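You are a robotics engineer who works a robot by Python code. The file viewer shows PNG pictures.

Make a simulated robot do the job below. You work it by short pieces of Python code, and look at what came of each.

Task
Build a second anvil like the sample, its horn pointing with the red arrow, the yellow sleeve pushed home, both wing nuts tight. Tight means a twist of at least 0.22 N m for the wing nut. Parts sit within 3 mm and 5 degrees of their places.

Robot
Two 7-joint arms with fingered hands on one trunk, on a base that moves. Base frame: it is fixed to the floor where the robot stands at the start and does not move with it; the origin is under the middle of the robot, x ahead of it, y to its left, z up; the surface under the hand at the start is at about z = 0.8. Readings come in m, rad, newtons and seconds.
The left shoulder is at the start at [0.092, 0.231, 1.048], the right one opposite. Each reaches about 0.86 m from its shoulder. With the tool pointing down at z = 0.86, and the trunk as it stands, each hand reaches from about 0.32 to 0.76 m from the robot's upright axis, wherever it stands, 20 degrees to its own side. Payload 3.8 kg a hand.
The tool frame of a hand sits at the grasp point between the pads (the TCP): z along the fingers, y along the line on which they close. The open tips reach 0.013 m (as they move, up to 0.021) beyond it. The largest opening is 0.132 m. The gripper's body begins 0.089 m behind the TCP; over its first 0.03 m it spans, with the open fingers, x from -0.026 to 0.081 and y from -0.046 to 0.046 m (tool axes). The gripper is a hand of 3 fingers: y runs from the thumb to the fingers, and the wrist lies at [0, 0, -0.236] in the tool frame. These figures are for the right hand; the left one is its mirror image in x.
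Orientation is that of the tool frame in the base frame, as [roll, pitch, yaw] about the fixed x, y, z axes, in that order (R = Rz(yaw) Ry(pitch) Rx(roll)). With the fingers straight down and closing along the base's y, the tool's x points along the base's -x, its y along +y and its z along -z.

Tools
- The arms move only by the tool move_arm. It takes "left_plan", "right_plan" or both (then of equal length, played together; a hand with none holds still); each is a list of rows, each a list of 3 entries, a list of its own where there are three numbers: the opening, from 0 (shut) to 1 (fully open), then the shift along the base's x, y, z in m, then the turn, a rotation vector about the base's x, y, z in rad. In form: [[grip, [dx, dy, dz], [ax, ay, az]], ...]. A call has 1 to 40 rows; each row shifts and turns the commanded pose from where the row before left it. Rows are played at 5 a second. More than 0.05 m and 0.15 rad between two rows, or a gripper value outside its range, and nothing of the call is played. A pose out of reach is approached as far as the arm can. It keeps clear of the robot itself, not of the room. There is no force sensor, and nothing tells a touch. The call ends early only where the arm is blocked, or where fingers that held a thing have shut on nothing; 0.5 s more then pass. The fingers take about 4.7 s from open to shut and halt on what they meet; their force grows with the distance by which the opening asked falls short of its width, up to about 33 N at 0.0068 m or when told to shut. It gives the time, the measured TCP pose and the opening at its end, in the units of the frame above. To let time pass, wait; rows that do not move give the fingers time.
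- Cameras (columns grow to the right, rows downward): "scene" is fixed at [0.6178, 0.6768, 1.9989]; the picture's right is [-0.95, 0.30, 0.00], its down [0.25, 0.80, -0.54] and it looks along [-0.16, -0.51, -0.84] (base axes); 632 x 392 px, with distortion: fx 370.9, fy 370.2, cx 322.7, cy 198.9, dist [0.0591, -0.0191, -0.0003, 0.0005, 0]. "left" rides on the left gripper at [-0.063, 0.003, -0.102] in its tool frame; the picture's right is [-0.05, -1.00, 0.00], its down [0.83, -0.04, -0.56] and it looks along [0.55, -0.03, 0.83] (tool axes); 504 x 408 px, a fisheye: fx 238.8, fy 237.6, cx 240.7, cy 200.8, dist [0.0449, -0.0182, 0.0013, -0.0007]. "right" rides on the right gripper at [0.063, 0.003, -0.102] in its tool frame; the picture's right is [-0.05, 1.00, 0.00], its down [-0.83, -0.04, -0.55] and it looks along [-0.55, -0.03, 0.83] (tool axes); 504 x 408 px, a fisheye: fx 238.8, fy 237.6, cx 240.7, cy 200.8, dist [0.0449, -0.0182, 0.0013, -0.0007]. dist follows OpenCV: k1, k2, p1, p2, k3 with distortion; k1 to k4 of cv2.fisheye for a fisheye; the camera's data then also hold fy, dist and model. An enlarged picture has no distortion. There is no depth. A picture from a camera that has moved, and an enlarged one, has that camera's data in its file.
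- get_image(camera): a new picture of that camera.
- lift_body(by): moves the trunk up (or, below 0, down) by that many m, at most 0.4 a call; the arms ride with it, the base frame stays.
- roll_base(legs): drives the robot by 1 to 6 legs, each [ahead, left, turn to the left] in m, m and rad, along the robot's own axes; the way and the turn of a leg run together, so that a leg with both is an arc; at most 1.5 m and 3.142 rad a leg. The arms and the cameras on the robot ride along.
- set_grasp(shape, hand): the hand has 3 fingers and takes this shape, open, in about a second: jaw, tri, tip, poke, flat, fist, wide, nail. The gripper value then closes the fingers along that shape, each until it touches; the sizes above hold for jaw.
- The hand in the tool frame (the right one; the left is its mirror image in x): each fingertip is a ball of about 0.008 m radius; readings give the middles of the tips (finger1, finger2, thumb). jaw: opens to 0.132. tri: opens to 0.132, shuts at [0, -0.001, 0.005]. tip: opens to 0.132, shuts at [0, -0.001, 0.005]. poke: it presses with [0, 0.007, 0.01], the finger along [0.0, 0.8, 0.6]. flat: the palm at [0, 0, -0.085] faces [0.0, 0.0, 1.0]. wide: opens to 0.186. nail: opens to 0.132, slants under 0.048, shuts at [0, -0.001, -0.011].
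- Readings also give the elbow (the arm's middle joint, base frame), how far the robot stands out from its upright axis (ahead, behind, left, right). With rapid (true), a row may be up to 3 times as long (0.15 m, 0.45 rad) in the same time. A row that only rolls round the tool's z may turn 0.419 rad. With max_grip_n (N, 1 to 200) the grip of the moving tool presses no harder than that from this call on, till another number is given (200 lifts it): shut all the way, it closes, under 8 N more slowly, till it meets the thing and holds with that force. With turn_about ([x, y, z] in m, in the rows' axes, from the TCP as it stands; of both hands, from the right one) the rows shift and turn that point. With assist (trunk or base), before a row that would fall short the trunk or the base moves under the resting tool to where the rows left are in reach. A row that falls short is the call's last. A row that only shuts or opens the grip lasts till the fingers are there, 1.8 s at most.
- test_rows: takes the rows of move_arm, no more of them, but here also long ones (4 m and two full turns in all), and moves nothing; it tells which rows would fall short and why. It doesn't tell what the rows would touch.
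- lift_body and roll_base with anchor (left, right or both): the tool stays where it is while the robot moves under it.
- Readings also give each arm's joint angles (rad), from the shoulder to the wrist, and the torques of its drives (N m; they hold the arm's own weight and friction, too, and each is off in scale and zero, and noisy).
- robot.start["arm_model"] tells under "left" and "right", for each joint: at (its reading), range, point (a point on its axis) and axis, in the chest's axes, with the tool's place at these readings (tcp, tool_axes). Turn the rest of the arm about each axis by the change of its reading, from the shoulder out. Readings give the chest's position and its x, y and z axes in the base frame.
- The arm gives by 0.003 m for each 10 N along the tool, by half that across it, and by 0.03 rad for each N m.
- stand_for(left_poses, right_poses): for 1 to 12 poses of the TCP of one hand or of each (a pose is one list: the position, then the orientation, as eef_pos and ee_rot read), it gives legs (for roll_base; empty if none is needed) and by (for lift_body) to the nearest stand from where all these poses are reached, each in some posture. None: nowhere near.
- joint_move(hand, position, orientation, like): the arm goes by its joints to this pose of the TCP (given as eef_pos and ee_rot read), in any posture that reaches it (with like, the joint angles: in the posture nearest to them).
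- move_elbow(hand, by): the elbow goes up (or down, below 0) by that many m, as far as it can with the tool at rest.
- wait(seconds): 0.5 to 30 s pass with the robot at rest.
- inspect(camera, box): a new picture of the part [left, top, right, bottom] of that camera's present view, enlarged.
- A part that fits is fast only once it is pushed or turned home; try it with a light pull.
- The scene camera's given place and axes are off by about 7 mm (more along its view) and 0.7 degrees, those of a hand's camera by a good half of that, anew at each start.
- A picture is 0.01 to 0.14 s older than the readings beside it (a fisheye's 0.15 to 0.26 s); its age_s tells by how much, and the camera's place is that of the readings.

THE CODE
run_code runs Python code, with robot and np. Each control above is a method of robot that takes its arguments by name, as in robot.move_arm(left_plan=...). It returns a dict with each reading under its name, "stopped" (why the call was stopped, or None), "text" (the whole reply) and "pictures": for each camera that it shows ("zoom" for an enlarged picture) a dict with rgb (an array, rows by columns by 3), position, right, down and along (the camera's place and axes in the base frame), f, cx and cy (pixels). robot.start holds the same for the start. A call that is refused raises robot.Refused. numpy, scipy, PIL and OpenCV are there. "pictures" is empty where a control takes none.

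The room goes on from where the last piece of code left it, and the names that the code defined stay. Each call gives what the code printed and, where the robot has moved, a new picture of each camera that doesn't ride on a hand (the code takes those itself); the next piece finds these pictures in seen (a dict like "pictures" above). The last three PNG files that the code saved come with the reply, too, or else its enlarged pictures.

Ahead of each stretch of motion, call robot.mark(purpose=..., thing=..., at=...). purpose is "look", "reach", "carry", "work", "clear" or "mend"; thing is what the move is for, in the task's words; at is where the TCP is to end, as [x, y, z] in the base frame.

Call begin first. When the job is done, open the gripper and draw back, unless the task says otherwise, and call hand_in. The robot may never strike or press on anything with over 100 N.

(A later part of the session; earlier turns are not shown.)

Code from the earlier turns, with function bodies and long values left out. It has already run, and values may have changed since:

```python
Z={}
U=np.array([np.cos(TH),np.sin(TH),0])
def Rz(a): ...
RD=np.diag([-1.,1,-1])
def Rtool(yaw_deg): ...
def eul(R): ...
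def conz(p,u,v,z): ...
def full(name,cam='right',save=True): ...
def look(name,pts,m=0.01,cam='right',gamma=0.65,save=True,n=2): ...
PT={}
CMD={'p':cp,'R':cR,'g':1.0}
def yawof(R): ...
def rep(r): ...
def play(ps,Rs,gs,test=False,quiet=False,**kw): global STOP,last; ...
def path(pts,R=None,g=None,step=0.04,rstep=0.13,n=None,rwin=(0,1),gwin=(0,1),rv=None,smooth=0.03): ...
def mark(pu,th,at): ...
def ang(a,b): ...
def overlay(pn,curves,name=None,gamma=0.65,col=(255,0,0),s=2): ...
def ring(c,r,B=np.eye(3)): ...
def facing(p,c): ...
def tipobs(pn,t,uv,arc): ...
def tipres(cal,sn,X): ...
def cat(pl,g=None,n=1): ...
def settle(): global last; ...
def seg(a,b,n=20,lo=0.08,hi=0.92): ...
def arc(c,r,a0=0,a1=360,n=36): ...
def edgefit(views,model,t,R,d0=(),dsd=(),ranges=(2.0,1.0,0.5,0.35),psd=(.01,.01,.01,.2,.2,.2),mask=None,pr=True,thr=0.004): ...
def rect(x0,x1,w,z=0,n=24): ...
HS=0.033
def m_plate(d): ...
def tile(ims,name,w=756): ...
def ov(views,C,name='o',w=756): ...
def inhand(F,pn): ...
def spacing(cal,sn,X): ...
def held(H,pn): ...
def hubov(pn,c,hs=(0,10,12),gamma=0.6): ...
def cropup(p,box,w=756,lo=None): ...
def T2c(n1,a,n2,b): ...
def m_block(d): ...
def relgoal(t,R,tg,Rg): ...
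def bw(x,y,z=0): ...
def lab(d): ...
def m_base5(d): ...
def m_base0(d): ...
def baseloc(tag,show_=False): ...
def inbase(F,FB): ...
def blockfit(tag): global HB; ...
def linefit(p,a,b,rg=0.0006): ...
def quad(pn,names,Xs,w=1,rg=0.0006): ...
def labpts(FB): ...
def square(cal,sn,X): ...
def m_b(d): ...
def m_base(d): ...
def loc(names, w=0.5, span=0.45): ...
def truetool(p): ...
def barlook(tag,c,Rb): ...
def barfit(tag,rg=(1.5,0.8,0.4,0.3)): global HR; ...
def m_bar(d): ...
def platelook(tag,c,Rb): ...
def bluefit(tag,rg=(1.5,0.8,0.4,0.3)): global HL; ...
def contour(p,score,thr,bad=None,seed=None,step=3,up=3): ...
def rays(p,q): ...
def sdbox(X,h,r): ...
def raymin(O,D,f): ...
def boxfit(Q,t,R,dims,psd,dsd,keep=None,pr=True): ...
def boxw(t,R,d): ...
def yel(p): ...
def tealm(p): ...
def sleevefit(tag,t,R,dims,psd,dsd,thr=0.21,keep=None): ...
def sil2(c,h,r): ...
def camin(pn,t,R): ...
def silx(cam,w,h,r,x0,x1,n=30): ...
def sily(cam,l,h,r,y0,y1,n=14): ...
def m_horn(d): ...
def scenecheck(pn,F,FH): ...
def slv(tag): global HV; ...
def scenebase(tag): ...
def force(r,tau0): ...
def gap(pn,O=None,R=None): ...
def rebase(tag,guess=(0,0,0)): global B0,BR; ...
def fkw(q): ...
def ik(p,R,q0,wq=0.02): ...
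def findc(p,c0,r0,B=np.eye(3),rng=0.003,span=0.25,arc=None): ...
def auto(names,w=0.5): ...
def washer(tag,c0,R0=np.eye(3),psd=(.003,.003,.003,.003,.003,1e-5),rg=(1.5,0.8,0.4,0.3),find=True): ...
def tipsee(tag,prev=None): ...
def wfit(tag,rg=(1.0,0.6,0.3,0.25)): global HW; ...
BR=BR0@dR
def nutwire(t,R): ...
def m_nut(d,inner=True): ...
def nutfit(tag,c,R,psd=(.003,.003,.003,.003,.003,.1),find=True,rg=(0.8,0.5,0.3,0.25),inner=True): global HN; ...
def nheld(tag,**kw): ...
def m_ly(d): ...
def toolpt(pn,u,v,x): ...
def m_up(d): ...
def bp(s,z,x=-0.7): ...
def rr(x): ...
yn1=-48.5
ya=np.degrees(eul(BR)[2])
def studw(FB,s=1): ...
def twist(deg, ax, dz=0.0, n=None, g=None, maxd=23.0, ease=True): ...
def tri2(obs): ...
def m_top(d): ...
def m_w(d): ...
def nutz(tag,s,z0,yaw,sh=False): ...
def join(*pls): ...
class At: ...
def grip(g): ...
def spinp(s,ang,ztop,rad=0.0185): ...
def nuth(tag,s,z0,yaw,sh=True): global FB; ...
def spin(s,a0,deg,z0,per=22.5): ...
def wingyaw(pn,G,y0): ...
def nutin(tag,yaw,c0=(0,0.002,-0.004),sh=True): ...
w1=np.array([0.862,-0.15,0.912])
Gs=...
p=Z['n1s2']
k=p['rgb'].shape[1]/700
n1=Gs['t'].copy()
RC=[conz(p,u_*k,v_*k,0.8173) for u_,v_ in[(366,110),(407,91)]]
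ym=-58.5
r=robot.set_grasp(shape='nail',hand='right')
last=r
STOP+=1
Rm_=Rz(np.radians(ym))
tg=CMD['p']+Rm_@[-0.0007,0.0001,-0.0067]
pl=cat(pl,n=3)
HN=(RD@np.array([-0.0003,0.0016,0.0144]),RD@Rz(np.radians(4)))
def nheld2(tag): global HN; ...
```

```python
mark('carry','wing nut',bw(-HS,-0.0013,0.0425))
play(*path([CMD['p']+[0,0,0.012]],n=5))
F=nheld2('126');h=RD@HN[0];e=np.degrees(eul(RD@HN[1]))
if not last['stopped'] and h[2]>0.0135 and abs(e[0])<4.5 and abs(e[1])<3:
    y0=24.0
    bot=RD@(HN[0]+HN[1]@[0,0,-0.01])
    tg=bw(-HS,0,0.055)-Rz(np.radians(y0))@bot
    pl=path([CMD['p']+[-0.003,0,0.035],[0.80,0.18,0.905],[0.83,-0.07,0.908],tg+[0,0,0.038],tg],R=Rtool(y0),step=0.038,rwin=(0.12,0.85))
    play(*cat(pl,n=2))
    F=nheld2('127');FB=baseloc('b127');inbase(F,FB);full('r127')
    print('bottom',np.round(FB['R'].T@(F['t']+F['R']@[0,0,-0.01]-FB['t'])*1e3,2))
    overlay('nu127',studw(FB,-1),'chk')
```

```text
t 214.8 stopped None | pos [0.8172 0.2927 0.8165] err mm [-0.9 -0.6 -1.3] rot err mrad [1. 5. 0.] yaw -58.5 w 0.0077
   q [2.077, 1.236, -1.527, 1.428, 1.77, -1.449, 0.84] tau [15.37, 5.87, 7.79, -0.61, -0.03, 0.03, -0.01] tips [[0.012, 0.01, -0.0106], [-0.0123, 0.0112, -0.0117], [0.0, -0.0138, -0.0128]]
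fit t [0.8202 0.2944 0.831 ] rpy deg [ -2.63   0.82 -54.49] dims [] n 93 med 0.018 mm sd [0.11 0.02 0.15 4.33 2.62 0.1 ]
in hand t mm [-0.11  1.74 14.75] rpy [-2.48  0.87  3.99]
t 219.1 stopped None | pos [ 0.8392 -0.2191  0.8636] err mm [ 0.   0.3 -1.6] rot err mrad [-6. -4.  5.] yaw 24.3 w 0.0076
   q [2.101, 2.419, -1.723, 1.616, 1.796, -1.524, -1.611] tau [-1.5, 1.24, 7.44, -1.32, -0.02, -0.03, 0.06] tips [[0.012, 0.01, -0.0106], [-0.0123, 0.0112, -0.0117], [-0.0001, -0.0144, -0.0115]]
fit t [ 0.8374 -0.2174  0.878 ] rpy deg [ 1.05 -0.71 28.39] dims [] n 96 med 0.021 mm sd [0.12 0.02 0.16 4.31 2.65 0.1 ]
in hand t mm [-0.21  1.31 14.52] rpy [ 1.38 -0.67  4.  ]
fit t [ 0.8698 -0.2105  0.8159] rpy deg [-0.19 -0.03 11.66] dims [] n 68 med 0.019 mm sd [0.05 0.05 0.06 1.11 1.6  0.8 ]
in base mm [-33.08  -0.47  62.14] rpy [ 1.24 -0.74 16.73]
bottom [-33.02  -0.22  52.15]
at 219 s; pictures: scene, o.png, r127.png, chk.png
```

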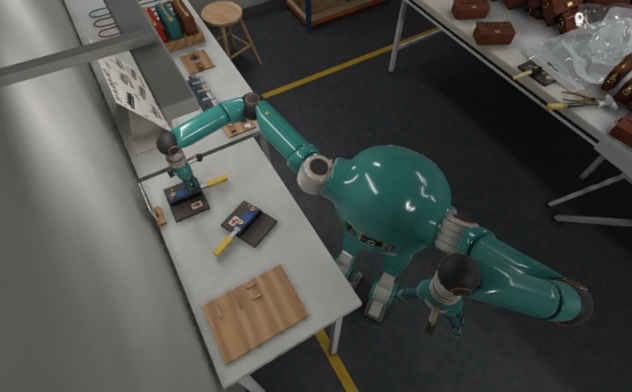

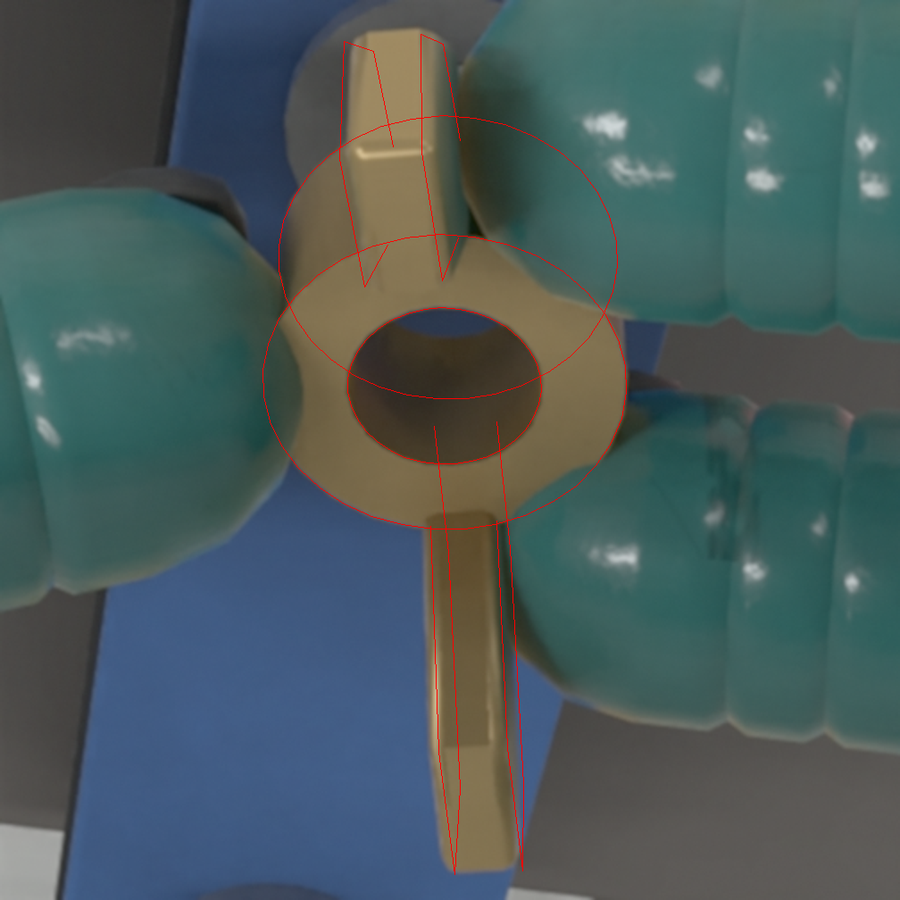

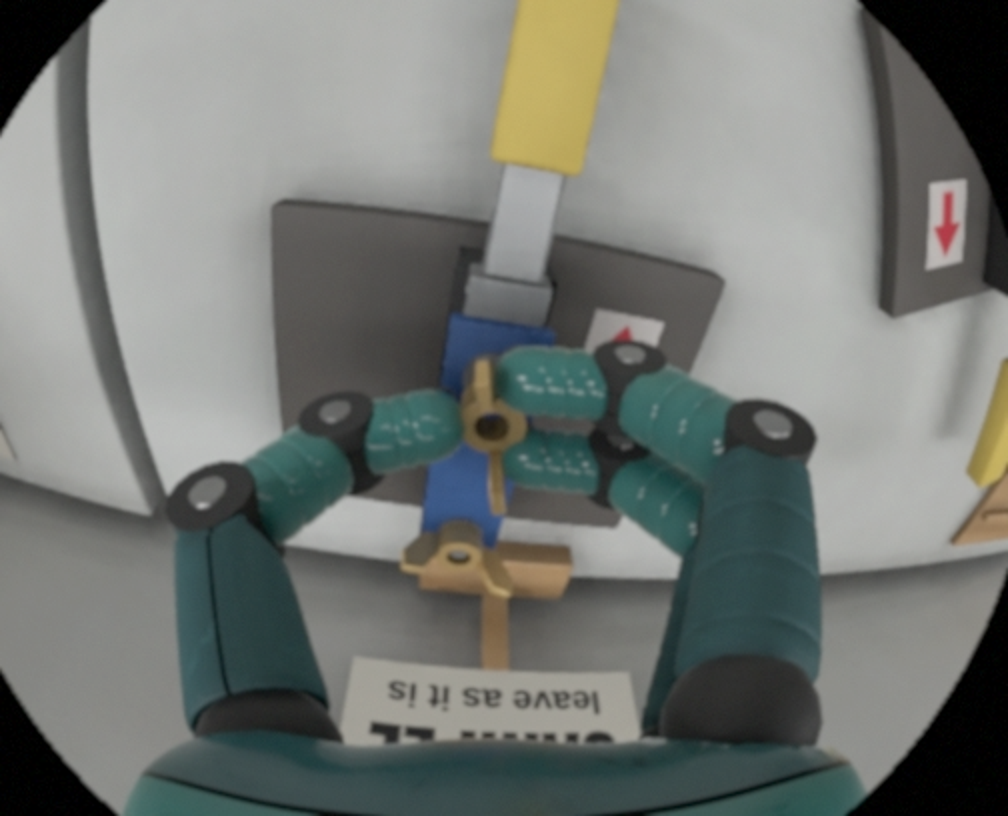

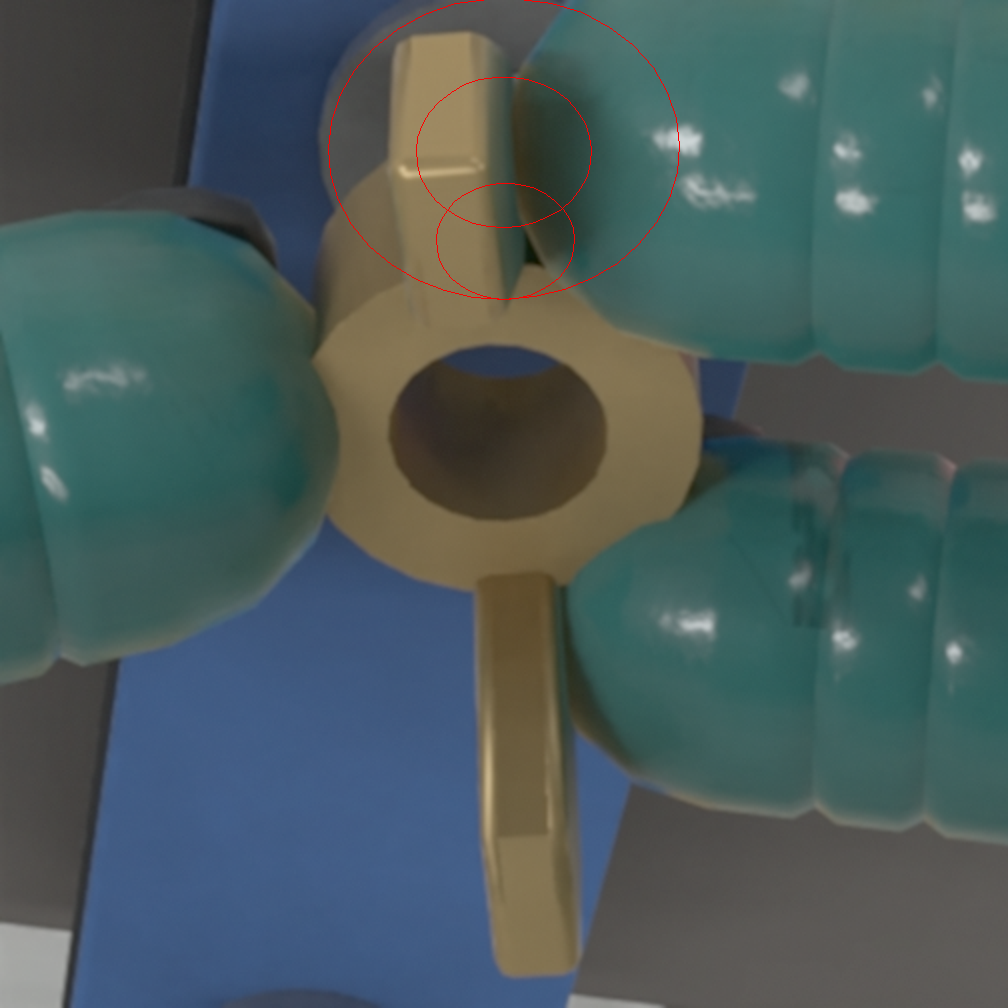

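```python
tg=CMD['p']+BR@[0,0.0001,-0.0063];tau0=np.array(last['right_joint torques'])
play(*cat(path([tg],n=4),n=1));force(last,tau0)
F=nheld2('128');FB=baseloc('b128');inbase(F,FB)
```

```text
t 220.6 stopped None | pos [ 0.8389 -0.2198  0.8577] err mm [-0.3 -0.5 -1.2] rot err mrad [-4. -2.  4.] yaw 24.2 w 0.0067
   q [2.1, 2.421, -1.738, 1.623, 1.796, -1.506, -1.609] tau [-1.23, 1.07, 6.2, -1.01, 0.09, -0.39, -0.03] tips [[0.012, 0.01, -0.0106], [-0.0123, 0.0112, -0.0117], [-0.0001, -0.0144, -0.0115]]
push N (base axes) [-1.4  0.3 -2.1]
fit t [ 0.8383 -0.2177  0.872 ] rpy deg [-0.25 -0.07 28.13] dims [] n 100 med 0.024 mm sd [0.1  0.02 0.15 4.23 2.59 0.1 ]
in hand t mm [ 0.04  1.37 14.09] rpy [ 0.01 -0.06  4.01]
fit t [ 0.8711 -0.2109  0.815 ] rpy deg [-0.14 -0.1  11.58] dims [] n 64 med 0.023 mm sd [0.05 0.05 0.07 1.1  1.57 0.83]
in base mm [-33.42  -0.22  57.13] rpy [-0.09 -0.01 16.55]
at 221 s; pictures: scene, o.png
```

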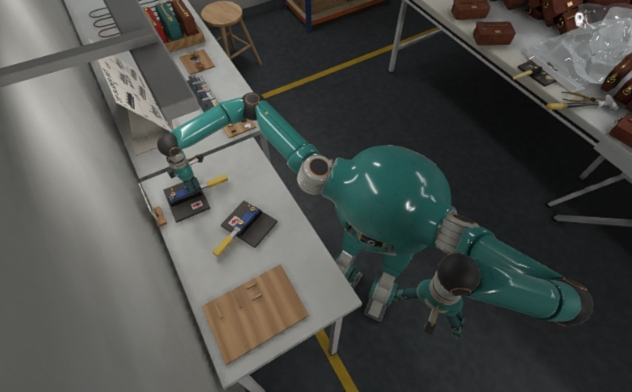

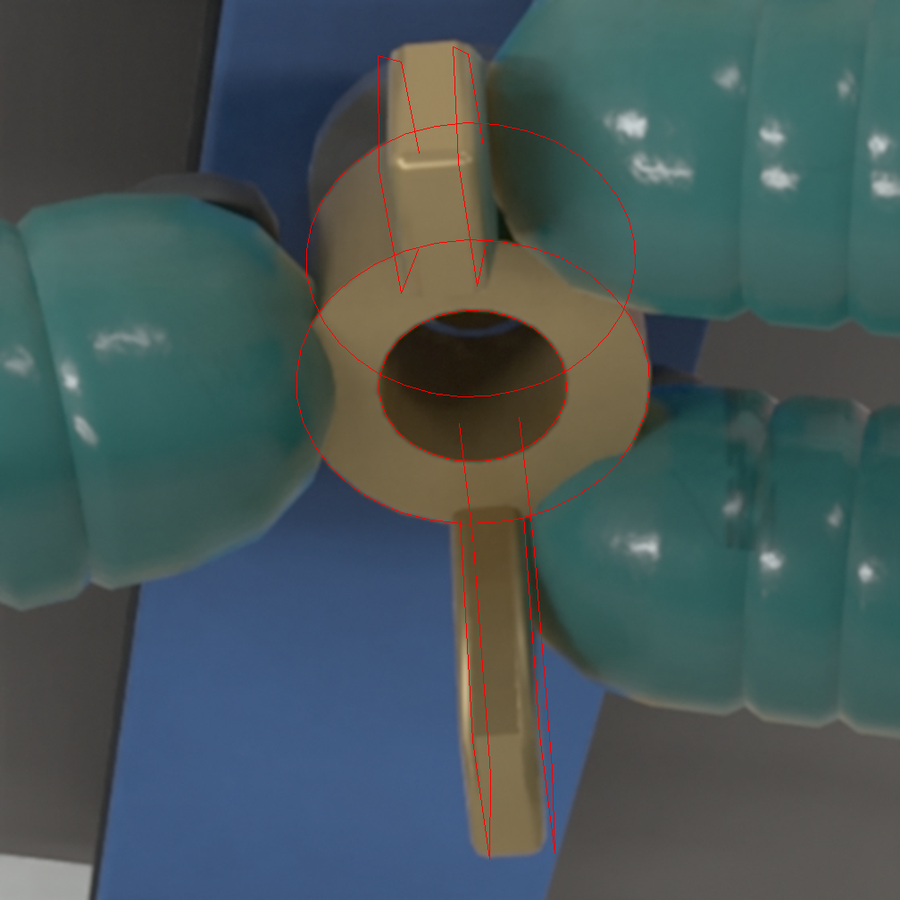

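```python
AX=CMD['p']+Rz(np.radians(y0))@[-0.0001,0.0013,0]
mark('work','wing nut',AX)
play(*cat(twist(-250,AX,-0.0011,maxd=18),n=1))
F=nheld2('129')
G=nutz('129',-1,0.0558,-220,True)
```

```text
t 224.0 stopped None | pos [ 0.8394 -0.2173  0.8565] err mm [-0.  -0.1 -1.3] rot err mrad [-0.  2. -3.] yaw 133.8 w 0.0067
   q [1.723, 2.4, -1.592, 1.625, 1.995, -1.328, 2.702] tau [-1.46, 6.58, 6.48, -0.86, 0.42, -0.75, 0.09] tips [[0.0119, 0.0092, -0.0102], [-0.0123, 0.0112, -0.0117], [-0.0001, -0.0144, -0.0115]]
fit t [ 0.8385 -0.2185  0.8725] rpy deg [ -0.07  -0.66 137.94] dims [] n 91 med 0.026 mm sd [0.12 0.02 0.17 4.49 2.92 0.1 ]
in hand t mm [ 0.11  1.09 14.43] rpy [-0.06 -0.5   4.01]
nut top (scene) [-33.05  -0.01  55.69]
at 224 s; pictures: scene, o.png, sn129.png
```

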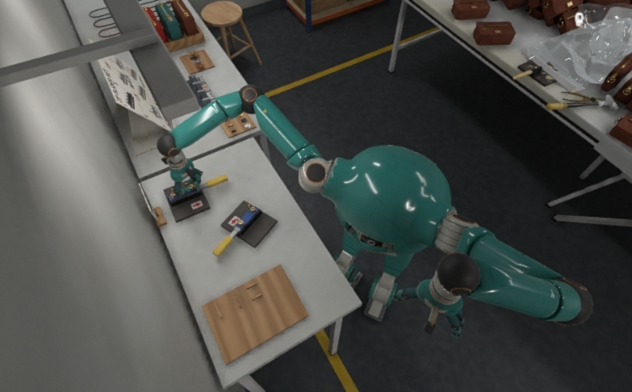

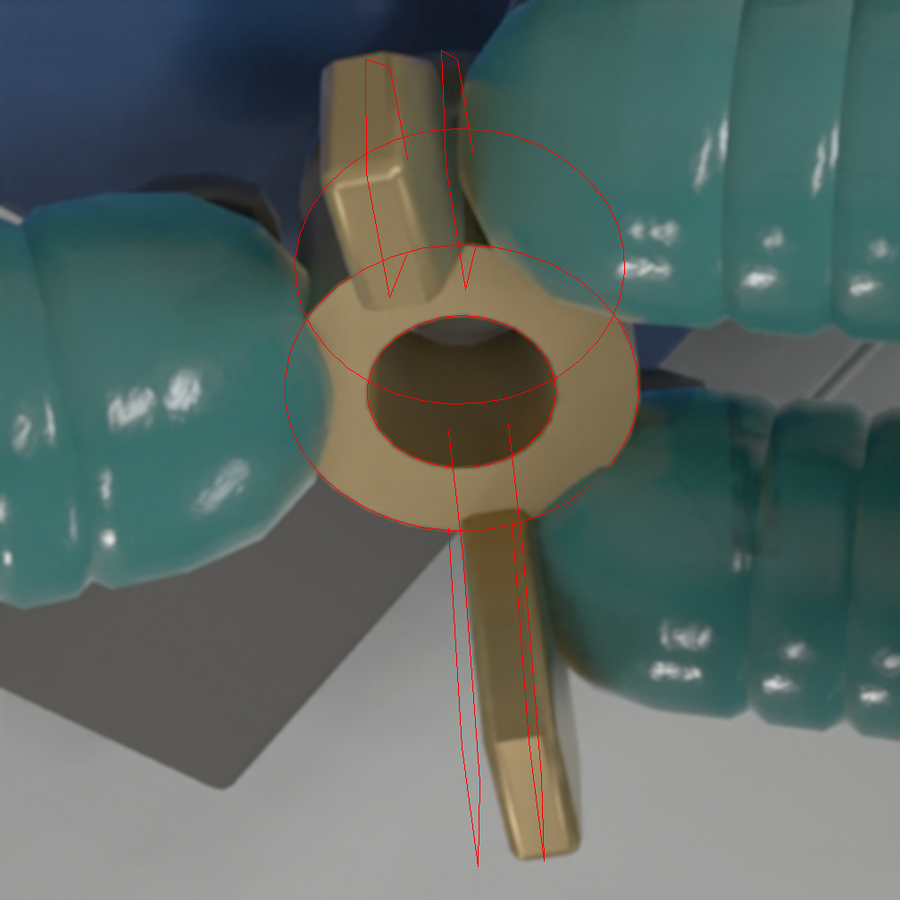

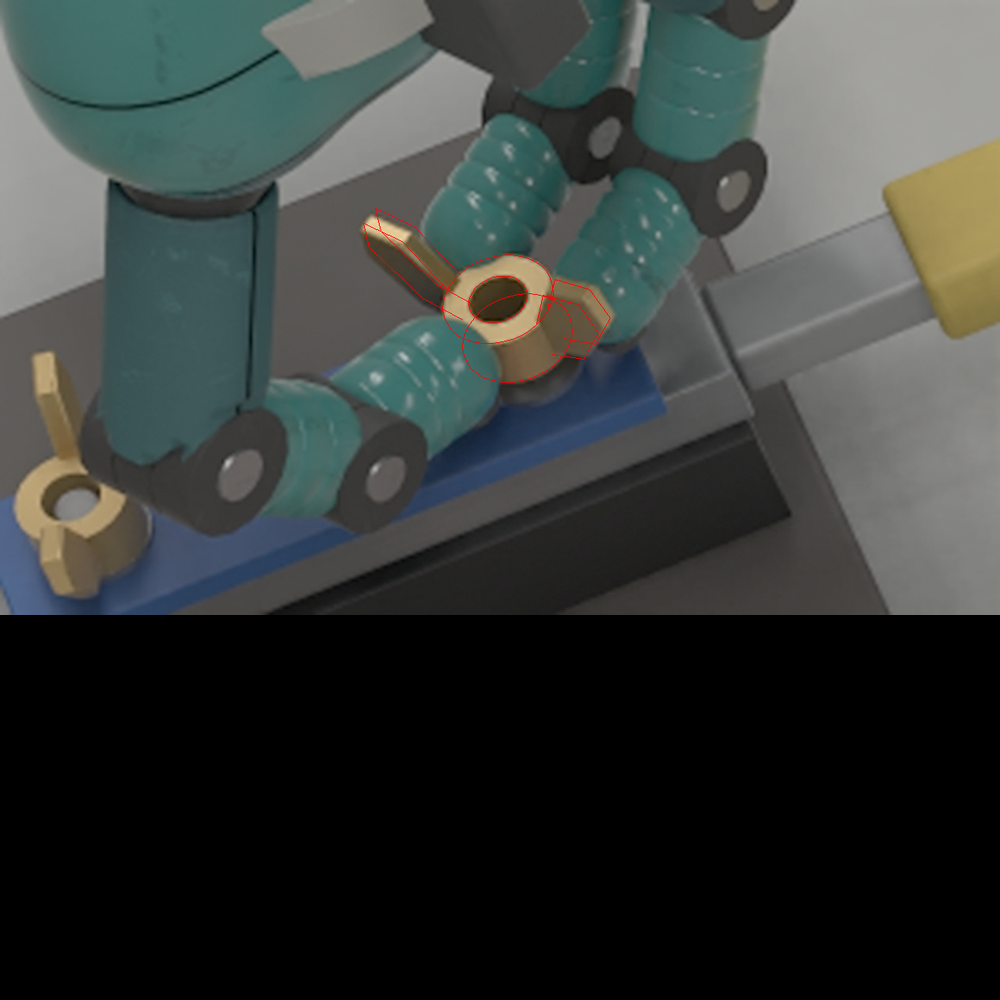

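```python
mark('clear','wing nut',AX+[0,0,0.045])
pl=grip(0.13)
with At(pl): pl=join(pl,path([CMD['p']+[0,0,0.030]],n=3))
with At(pl): pl=join(pl,twist(250+ya-y0,CMD['p'],0.015))
play(*pl)
tg=spinp(-1,26,0.0568)
mark('reach','wing nut',tg)
r=robot.set_grasp(shape='jaw',hand='right');CMD['g']=1.0;last=r;STOP+=1
play(*cat(path([tg+[0,0,0.02],tg],R=Rtool(ya),g=0.3,n=18,gwin=(0,0.01),smooth=0.012),n=1))
G,h=nuth('130',-1,0.056,143);print('expected',BR.T@(bw(-HS,0,0.056)-CMD['p'])*1e3)
G=nutz('130',-1,0.0557,143,True)
```

```text
t 228.6 stopped None | pos [ 0.8384 -0.2175  0.8999] err mm [-1.  -0.3 -2.9] rot err mrad [4. 5. 6.] yaw 12.1 w 0.0165
   q [2.112, 2.412, -1.618, 1.581, 1.805, -1.644, -1.4] tau [-1.18, 0.61, 7.13, -1.09, 0.01, 0.14, 0.0] tips [[0.0114, 0.0161, -0.0109], [-0.0117, 0.0161, -0.0106], [0.0001, -0.0173, -0.0114]]
t 233.3 stopped None | pos [ 0.8492 -0.1826  0.8784] err mm [-0.1 -0.4 -2.4] rot err mrad [4. 5. 4.] yaw 12.0 w 0.0415
   q [2.093, 2.351, -1.662, 1.623, 1.819, -1.56, -1.312] tau [0.27, 1.96, 7.5, -0.73, -0.09, 0.01, -0.06] tips [[0.0129, 0.0268, 0.0052], [-0.0126, 0.0275, 0.0055], [-0.0004, -0.0303, 0.0039]]
fit t [ 0.8726 -0.2116  0.8147] rpy deg [ 0.12  0.04 11.66] dims [] n 103 med 0.014 mm sd [0.04 0.02 0.05 0.71 0.98 0.64]
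nut top (hand) [-33.1   -0.01  55.72]
in hand t mm [-17.59 -32.75  -8.53] rpy [-0.14 -0.09 -0.32]
expected [-17.9247 -33.1778  -9.8   ]
nut top (scene) [-32.98   0.    55.7 ]
at 233 s; pictures: scene, o.png, sn130.png
```

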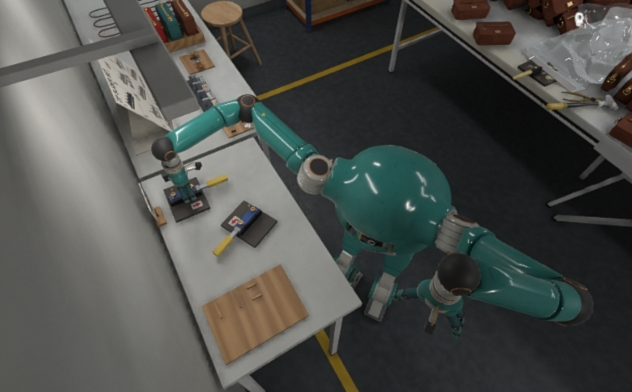

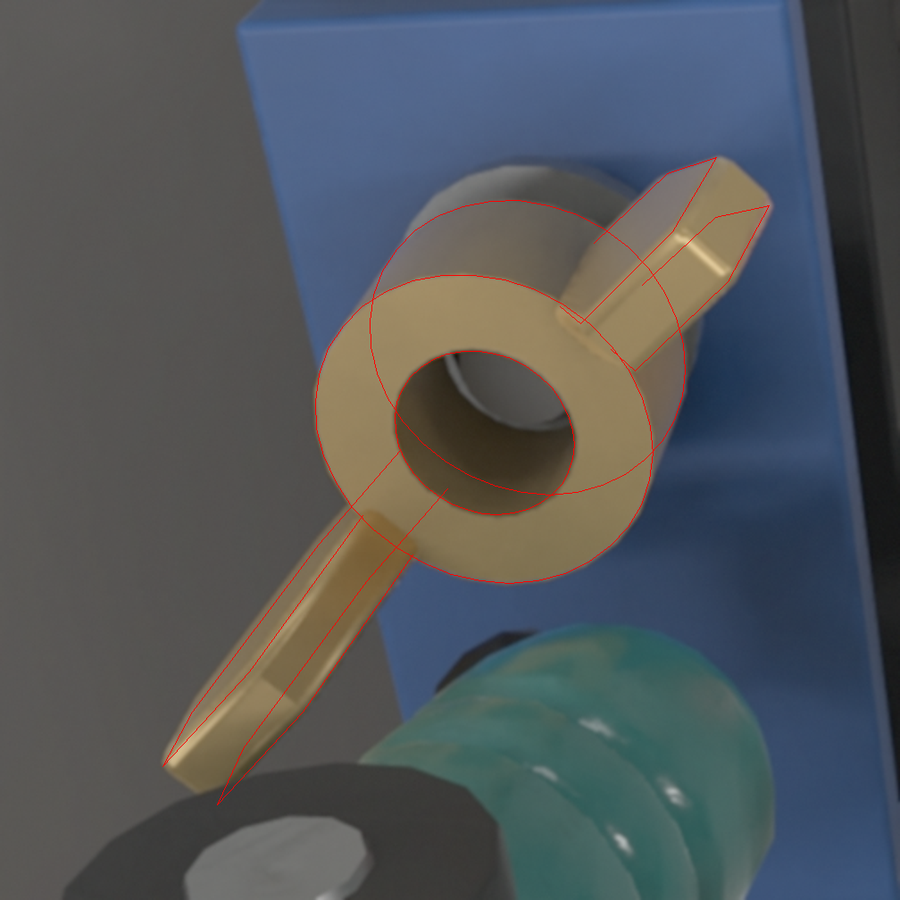

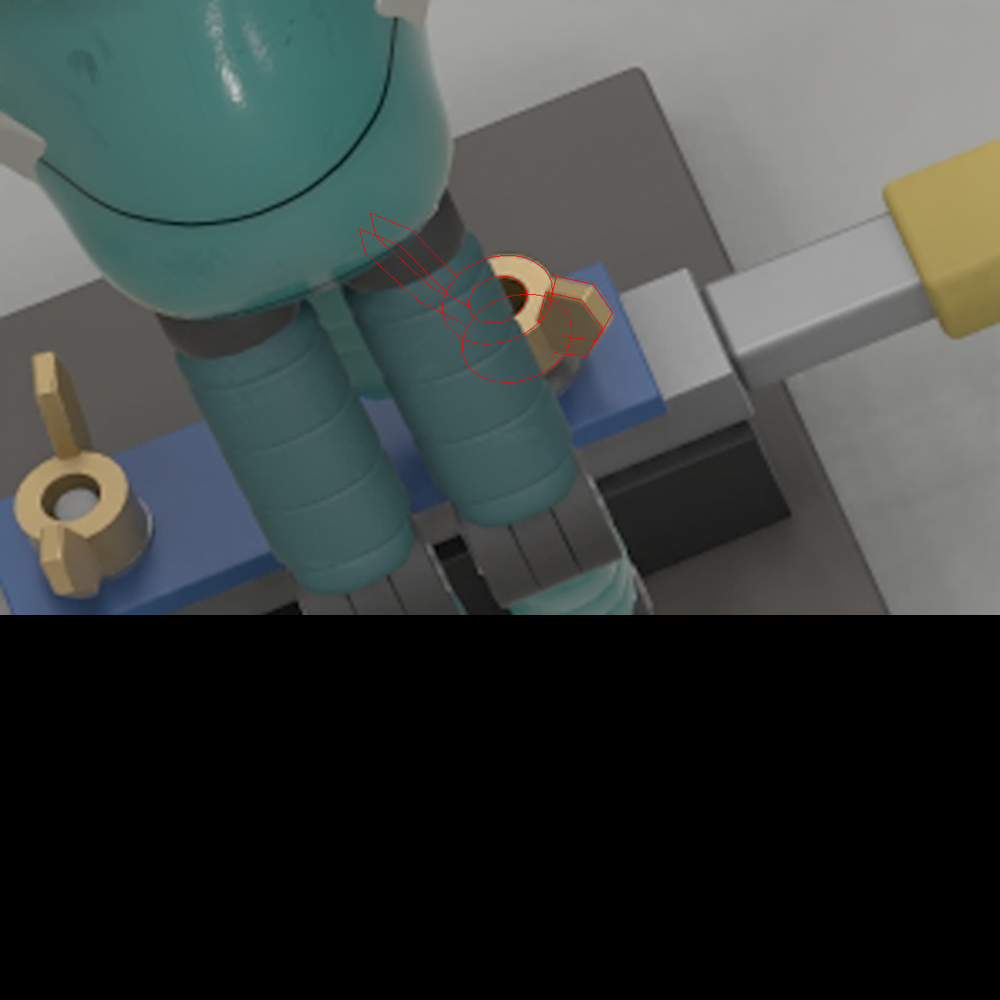

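```python
mark('work','wing nut',spinp(-1,-74,0.0515))
tau0=np.array(last['right_joint torques'])
play(*spin(-1,26,720,0.0568),quiet=True);force(last,tau0)
G,h=nuth('131',-1,0.0533,-21)
zt=(FB['R'].T@(G['t']-FB['t']))[2]
if not last['stopped'] and abs(zt-0.0534)<0.0007:
    play(*spin(-1,26,720,0.0543));force(last,tau0)
    G,h=nuth('132',-1,0.0509,-21)
    G=nutz('132',-1,0.0508,-21,True)
```

```text
push N (base axes) [ 1.  -2.6 -3.9]
fit t [ 0.8714 -0.2111  0.8154] rpy deg [ 0.1  -0.13 11.64] dims [] n 102 med 0.017 mm sd [0.04 0.02 0.05 0.7  0.98 0.66]
nut top (hand) [-33.1   -0.04  53.5 ]
in hand t mm [-18.03 -34.35  -7.28] rpy [ 0.21  0.18 -0.18]
t 248.1 stopped None | pos [ 0.8485 -0.1818  0.8734] err mm [-0.8  0.4 -2.4] rot err mrad [-0. -1.  0.] yaw 11.7 w 0.0392
   q [2.066, 2.353, -1.662, 1.637, 1.824, -1.529, -1.304] tau [-0.8, 2.64, 6.23, -1.54, -0.73, -0.01, -0.03] tips [[0.0129, 0.0268, 0.0052], [-0.0126, 0.0275, 0.0055], [-0.0004, -0.0285, 0.0045]]
push N (base axes) [ 0.6 -2.7 -3.1]
fit t [ 0.8716 -0.2107  0.8164] rpy deg [ 0.09 -0.06 11.67] dims [] n 101 med 0.014 mm sd [0.04 0.02 0.05 0.69 0.97 0.67]
nut top (hand) [-33.1    0.03  50.27]
in hand t mm [-17.86 -33.66  -7.52] rpy [ 0.16  0.24 -0.13]
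nut top (scene) [-32.98   0.    50.73]
at 248 s; pictures: scene, o.png, sn132.png
```

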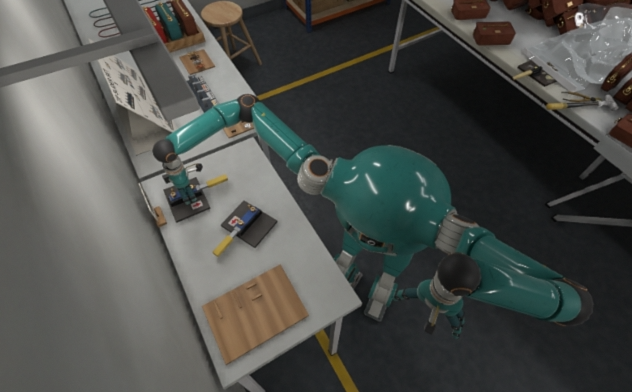

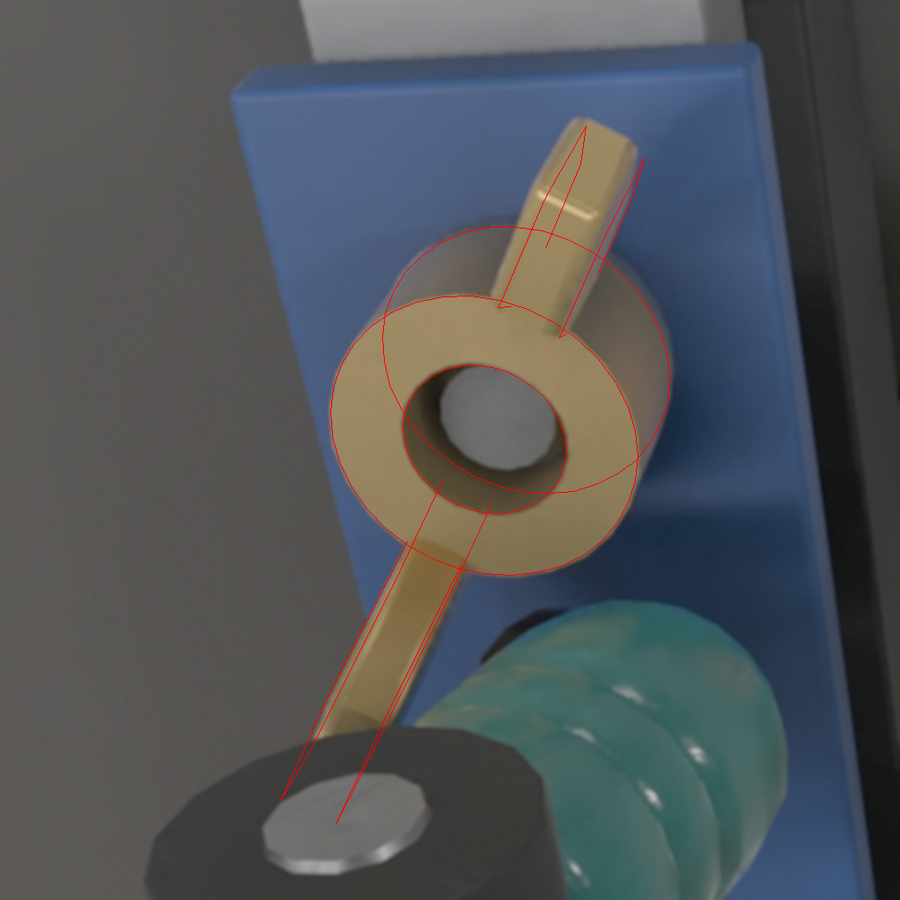

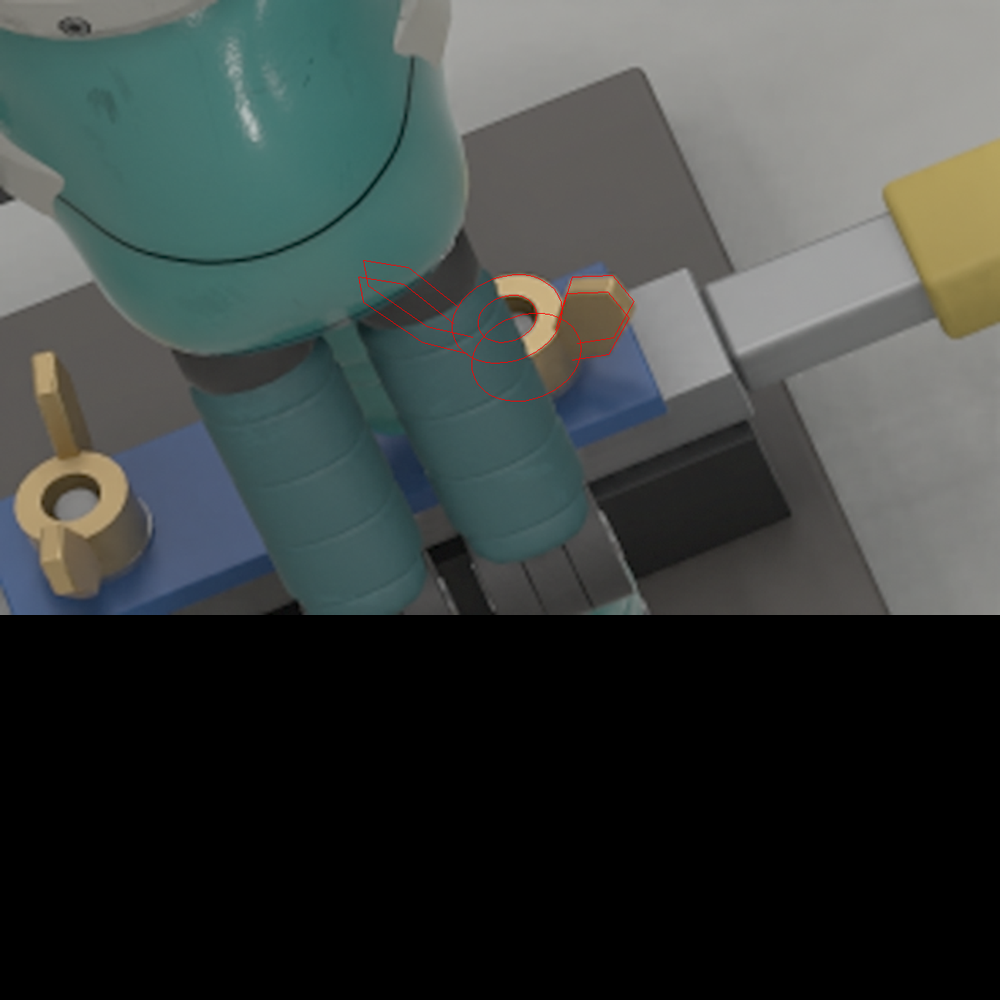

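```python
play(*spin(-1,26,100,0.0518));fo=force(last,tau0)
G,h=nuth('133',-1,0.0505,-101,sh=False);yw=wingyaw('nh133',G,79);print(yw)
if not last['stopped'] and abs(yw-79)<8:
    AX=bw(-HS,0,0.0555);tg=AX+Rz(np.radians(yw))@[0,-0.002,0]
    mark('reach','wing nut',tg)
    pl=path([CMD['p']+BR@[0.003,-0.006,0],tg+[0,0,0.003],tg],R=Rtool(yw),g=0.2,rstep=0.145,gwin=(0.7,0.75),smooth=0.004)
    play(*cat(pl,n=1))
    G,y=nutin('134',yw,c0=(0,0.002,-0.003))
```

```text
t 250.0 stopped None | pos [ 0.8365 -0.2083  0.8729] err mm [-1.3 -0.2 -2.5] rot err mrad [ 0. -4.  0.] yaw 11.7 w 0.0408
   q [2.091, 2.414, -1.688, 1.641, 1.806, -1.539, -1.361] tau [-1.89, 2.44, 6.97, -1.57, 0.07, -0.47, 0.01] tips [[0.0129, 0.0268, 0.0052], [-0.0126, 0.0275, 0.0055], [-0.0001, -0.0288, 0.0036]]
push N (base axes) [-2.2 -0.2 -0.3]
fit t [ 0.8708 -0.2116  0.8143] rpy deg [-0.12 -0.03 11.65] dims [] n 77 med 0.013 mm sd [0.04 0.03 0.05 0.83 1.19 0.73]
nut top (hand) [-33.1   -0.16  50.62]
in hand t mm [ -2.75 -10.31  -6.29] rpy [-0.09  0.21 -0.25]
82.0
t 252.6 stopped None | pos [ 0.8396 -0.2179  0.8668] err mm [-0.8  0.7 -3.7] rot err mrad [ 2.  0. -1.] yaw 82.0 w 0.0265
   q [2.166, 2.423, -1.737, 1.609, 1.772, -1.566, -2.615] tau [-0.99, -0.08, 7.47, -0.23, 0.0, 0.16, 0.07] tips [[0.0128, 0.021, 0.0048], [-0.0127, 0.0208, 0.0045], [-0.0003, -0.022, 0.0042]]
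in hand t mm [ 0.09  1.25 -0.97] rpy [-0.02  0.25 -0.  ]
wing yaw 78.0 lag -4.000000000000014
at 253 s; pictures: scene, o.png
```

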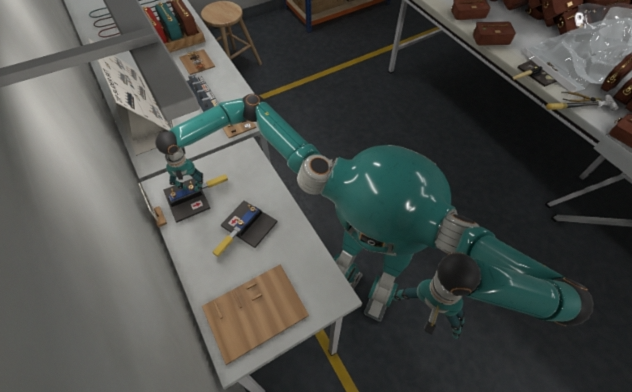

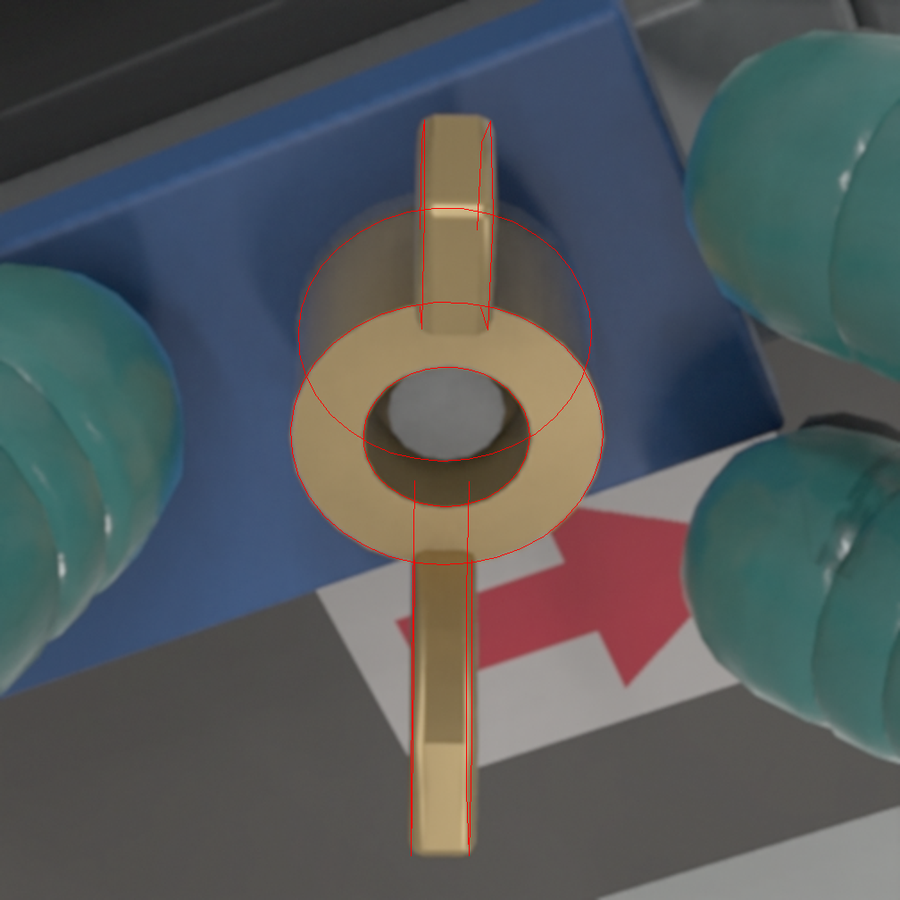

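```python
Rm_=Rz(np.radians(yw));tg=CMD['p']+Rm_@[0,-0.0005,0.0016];AX=tg+Rm_@[0,0.0018,0]
mark('work','wing nut',AX)
pl=(np.array([tg]*4),[CMD['R']]*4,np.array([0.2,0.2,0,0]))
play(*pl,max_grip_n=25);tau0=np.array(last['right_joint torques'])
G,y=nutin('135',79,c0=(0,0.002,-0.002),sh=False)
play(*twist(-90,AX,n=6))
G,y=nutin('136',yawof(CMD['R'])+5,c0=(0,0.002,-0.002))
```

```text
t 254.5 stopped None | pos [ 0.8413 -0.2181  0.8667] err mm [ 0.4  0.6 -5.4] rot err mrad [ 2.  0. -3.] yaw 81.9 w 0.0054
   q [2.164, 2.417, -1.735, 1.602, 1.773, -1.567, -2.615] tau [-0.79, 0.2, 7.37, -0.79, 0.04, -0.72, 0.05] tips [[0.012, 0.0111, 0.0042], [-0.0125, 0.0101, 0.0036], [-0.0005, -0.0097, 0.0042]]
in hand t mm [-0.59  3.13 -1.51] rpy [-0.14  0.24 -2.87]
wing yaw 79.0 lag -3.000000000000014
t 256.2 stopped None | pos [ 0.8363 -0.2204  0.8676] err mm [-2.6 -0.2 -4.5] rot err mrad [-4. -0.  4.] yaw -7.8 w 0.0053
   q [2.077, 2.424, -1.703, 1.62, 1.81, -1.524, -1.054] tau [0.26, 0.31, 8.98, -1.18, 0.06, 0.81, 0.16] tips [[0.0112, 0.0088, 0.0036], [-0.0122, 0.0111, 0.0043], [-0.0005, -0.0097, 0.0042]]
in hand t mm [ 0.25  3.   -1.76] rpy [0.05 0.1  4.8 ]
wing yaw 2.4868995751603507e-14 lag 8.0
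at 256 s; pictures: scene, o.png
```

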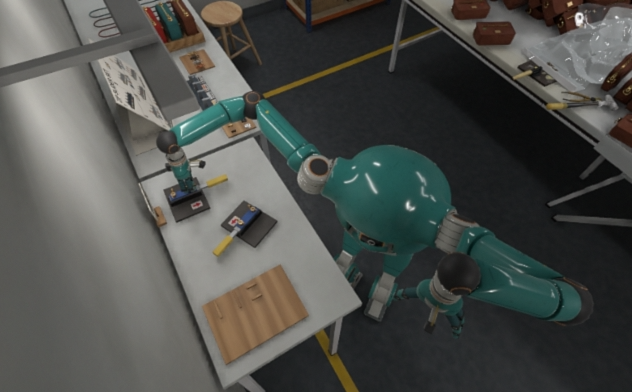

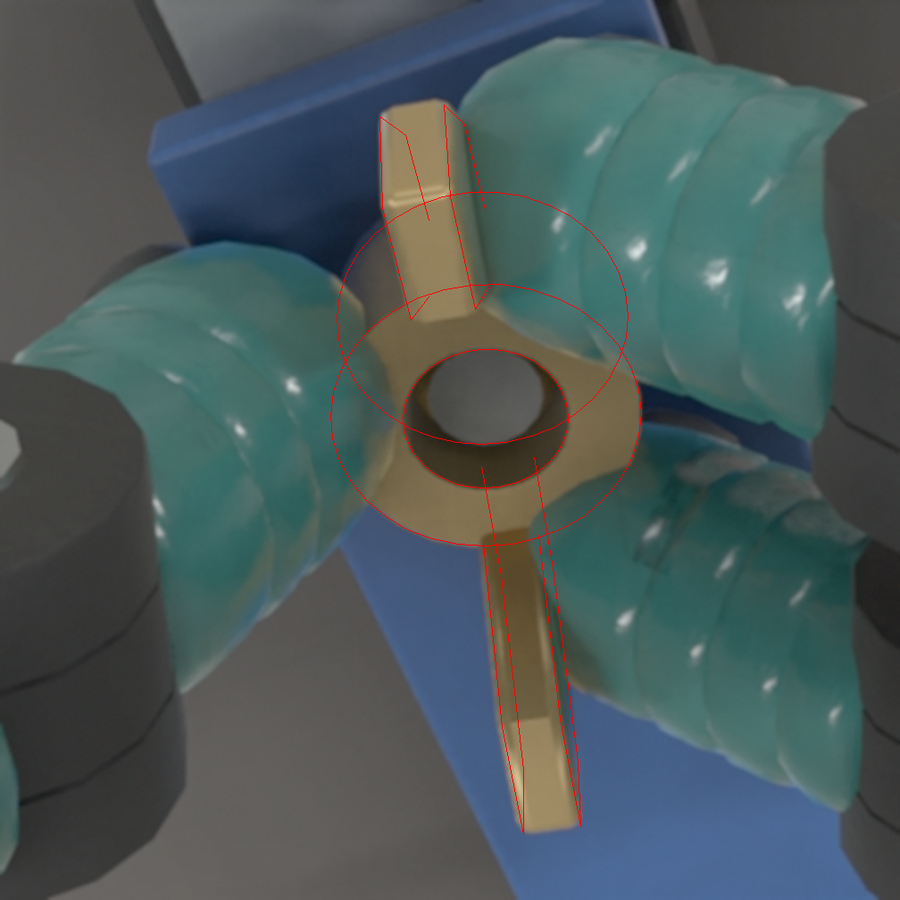

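```python
play(*twist(-35,AX,n=3,ease=False))
G,y=nutin('137',yawof(CMD['R'])+12,c0=(0,0.003,-0.002));rebase('137')
```

```text
t 257.2 stopped None | pos [ 0.8362 -0.22    0.8666] err mm [-1.7 -0.2 -5.5] rot err mrad [-3.  1.  2.] yaw -42.9 w 0.0052
   q [2.028, 2.423, -1.682, 1.625, 1.834, -1.504, -0.443] tau [-1.09, 2.34, 8.54, -2.2, -0.58, 0.93, 0.04] tips [[0.0117, 0.008, 0.0041], [-0.0122, 0.0111, 0.0043], [-0.0005, -0.0097, 0.0042]]
in hand t mm [ 0.25  2.77 -1.5 ] rpy [ 0.32  0.08 11.92]
wing yaw -33.99999999999997 lag 9.0
base now [ 4.09 -0.07  0.  ] 0.08376948324974079
at 257 s; pictures: scene, o.png
```

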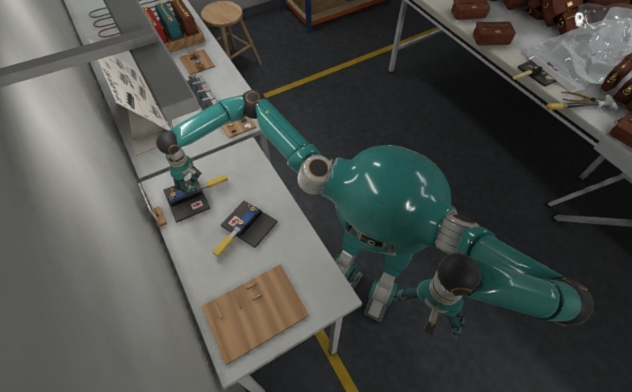

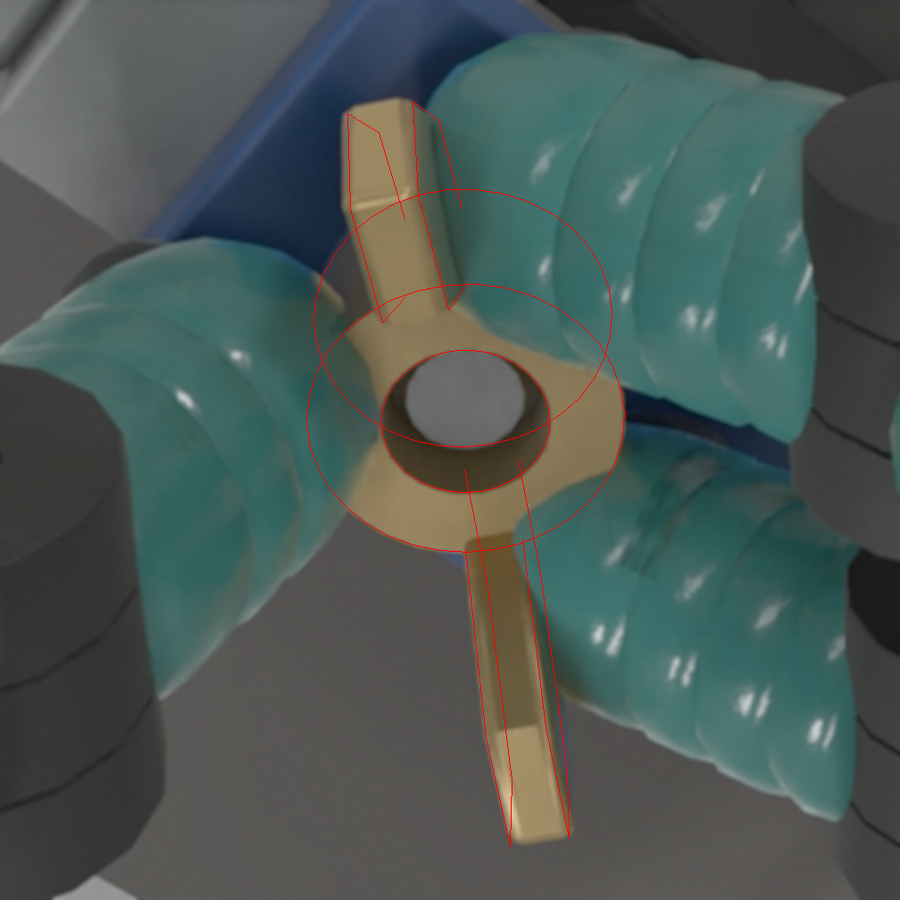

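```python
play(*twist(-30,AX,0.0006,n=3,ease=False))
G,y=nutin('138',yawof(CMD['R'])+12,c0=(0,0.003,-0.002))
```

```text
t 258.1 stopped None | pos [ 0.8365 -0.217   0.8689] err mm [-0.9  2.  -3.8] rot err mrad [-2.  5.  6.] yaw -72.6 w 0.0053
   q [1.957, 2.416, -1.655, 1.627, 1.874, -1.473, 0.068] tau [-0.37, 4.75, 8.84, -3.29, -0.92, 0.87, 0.29] tips [[0.0126, 0.0061, 0.0034], [-0.0119, 0.0124, 0.0052], [0.0006, -0.011, 0.0034]]
in hand t mm [ 0.93  2.43 -2.16] rpy [ 0.38  0.06 11.59]
wing yaw -55.99999999999996 lag 17.0
at 258 s; pictures: scene, o.png
```

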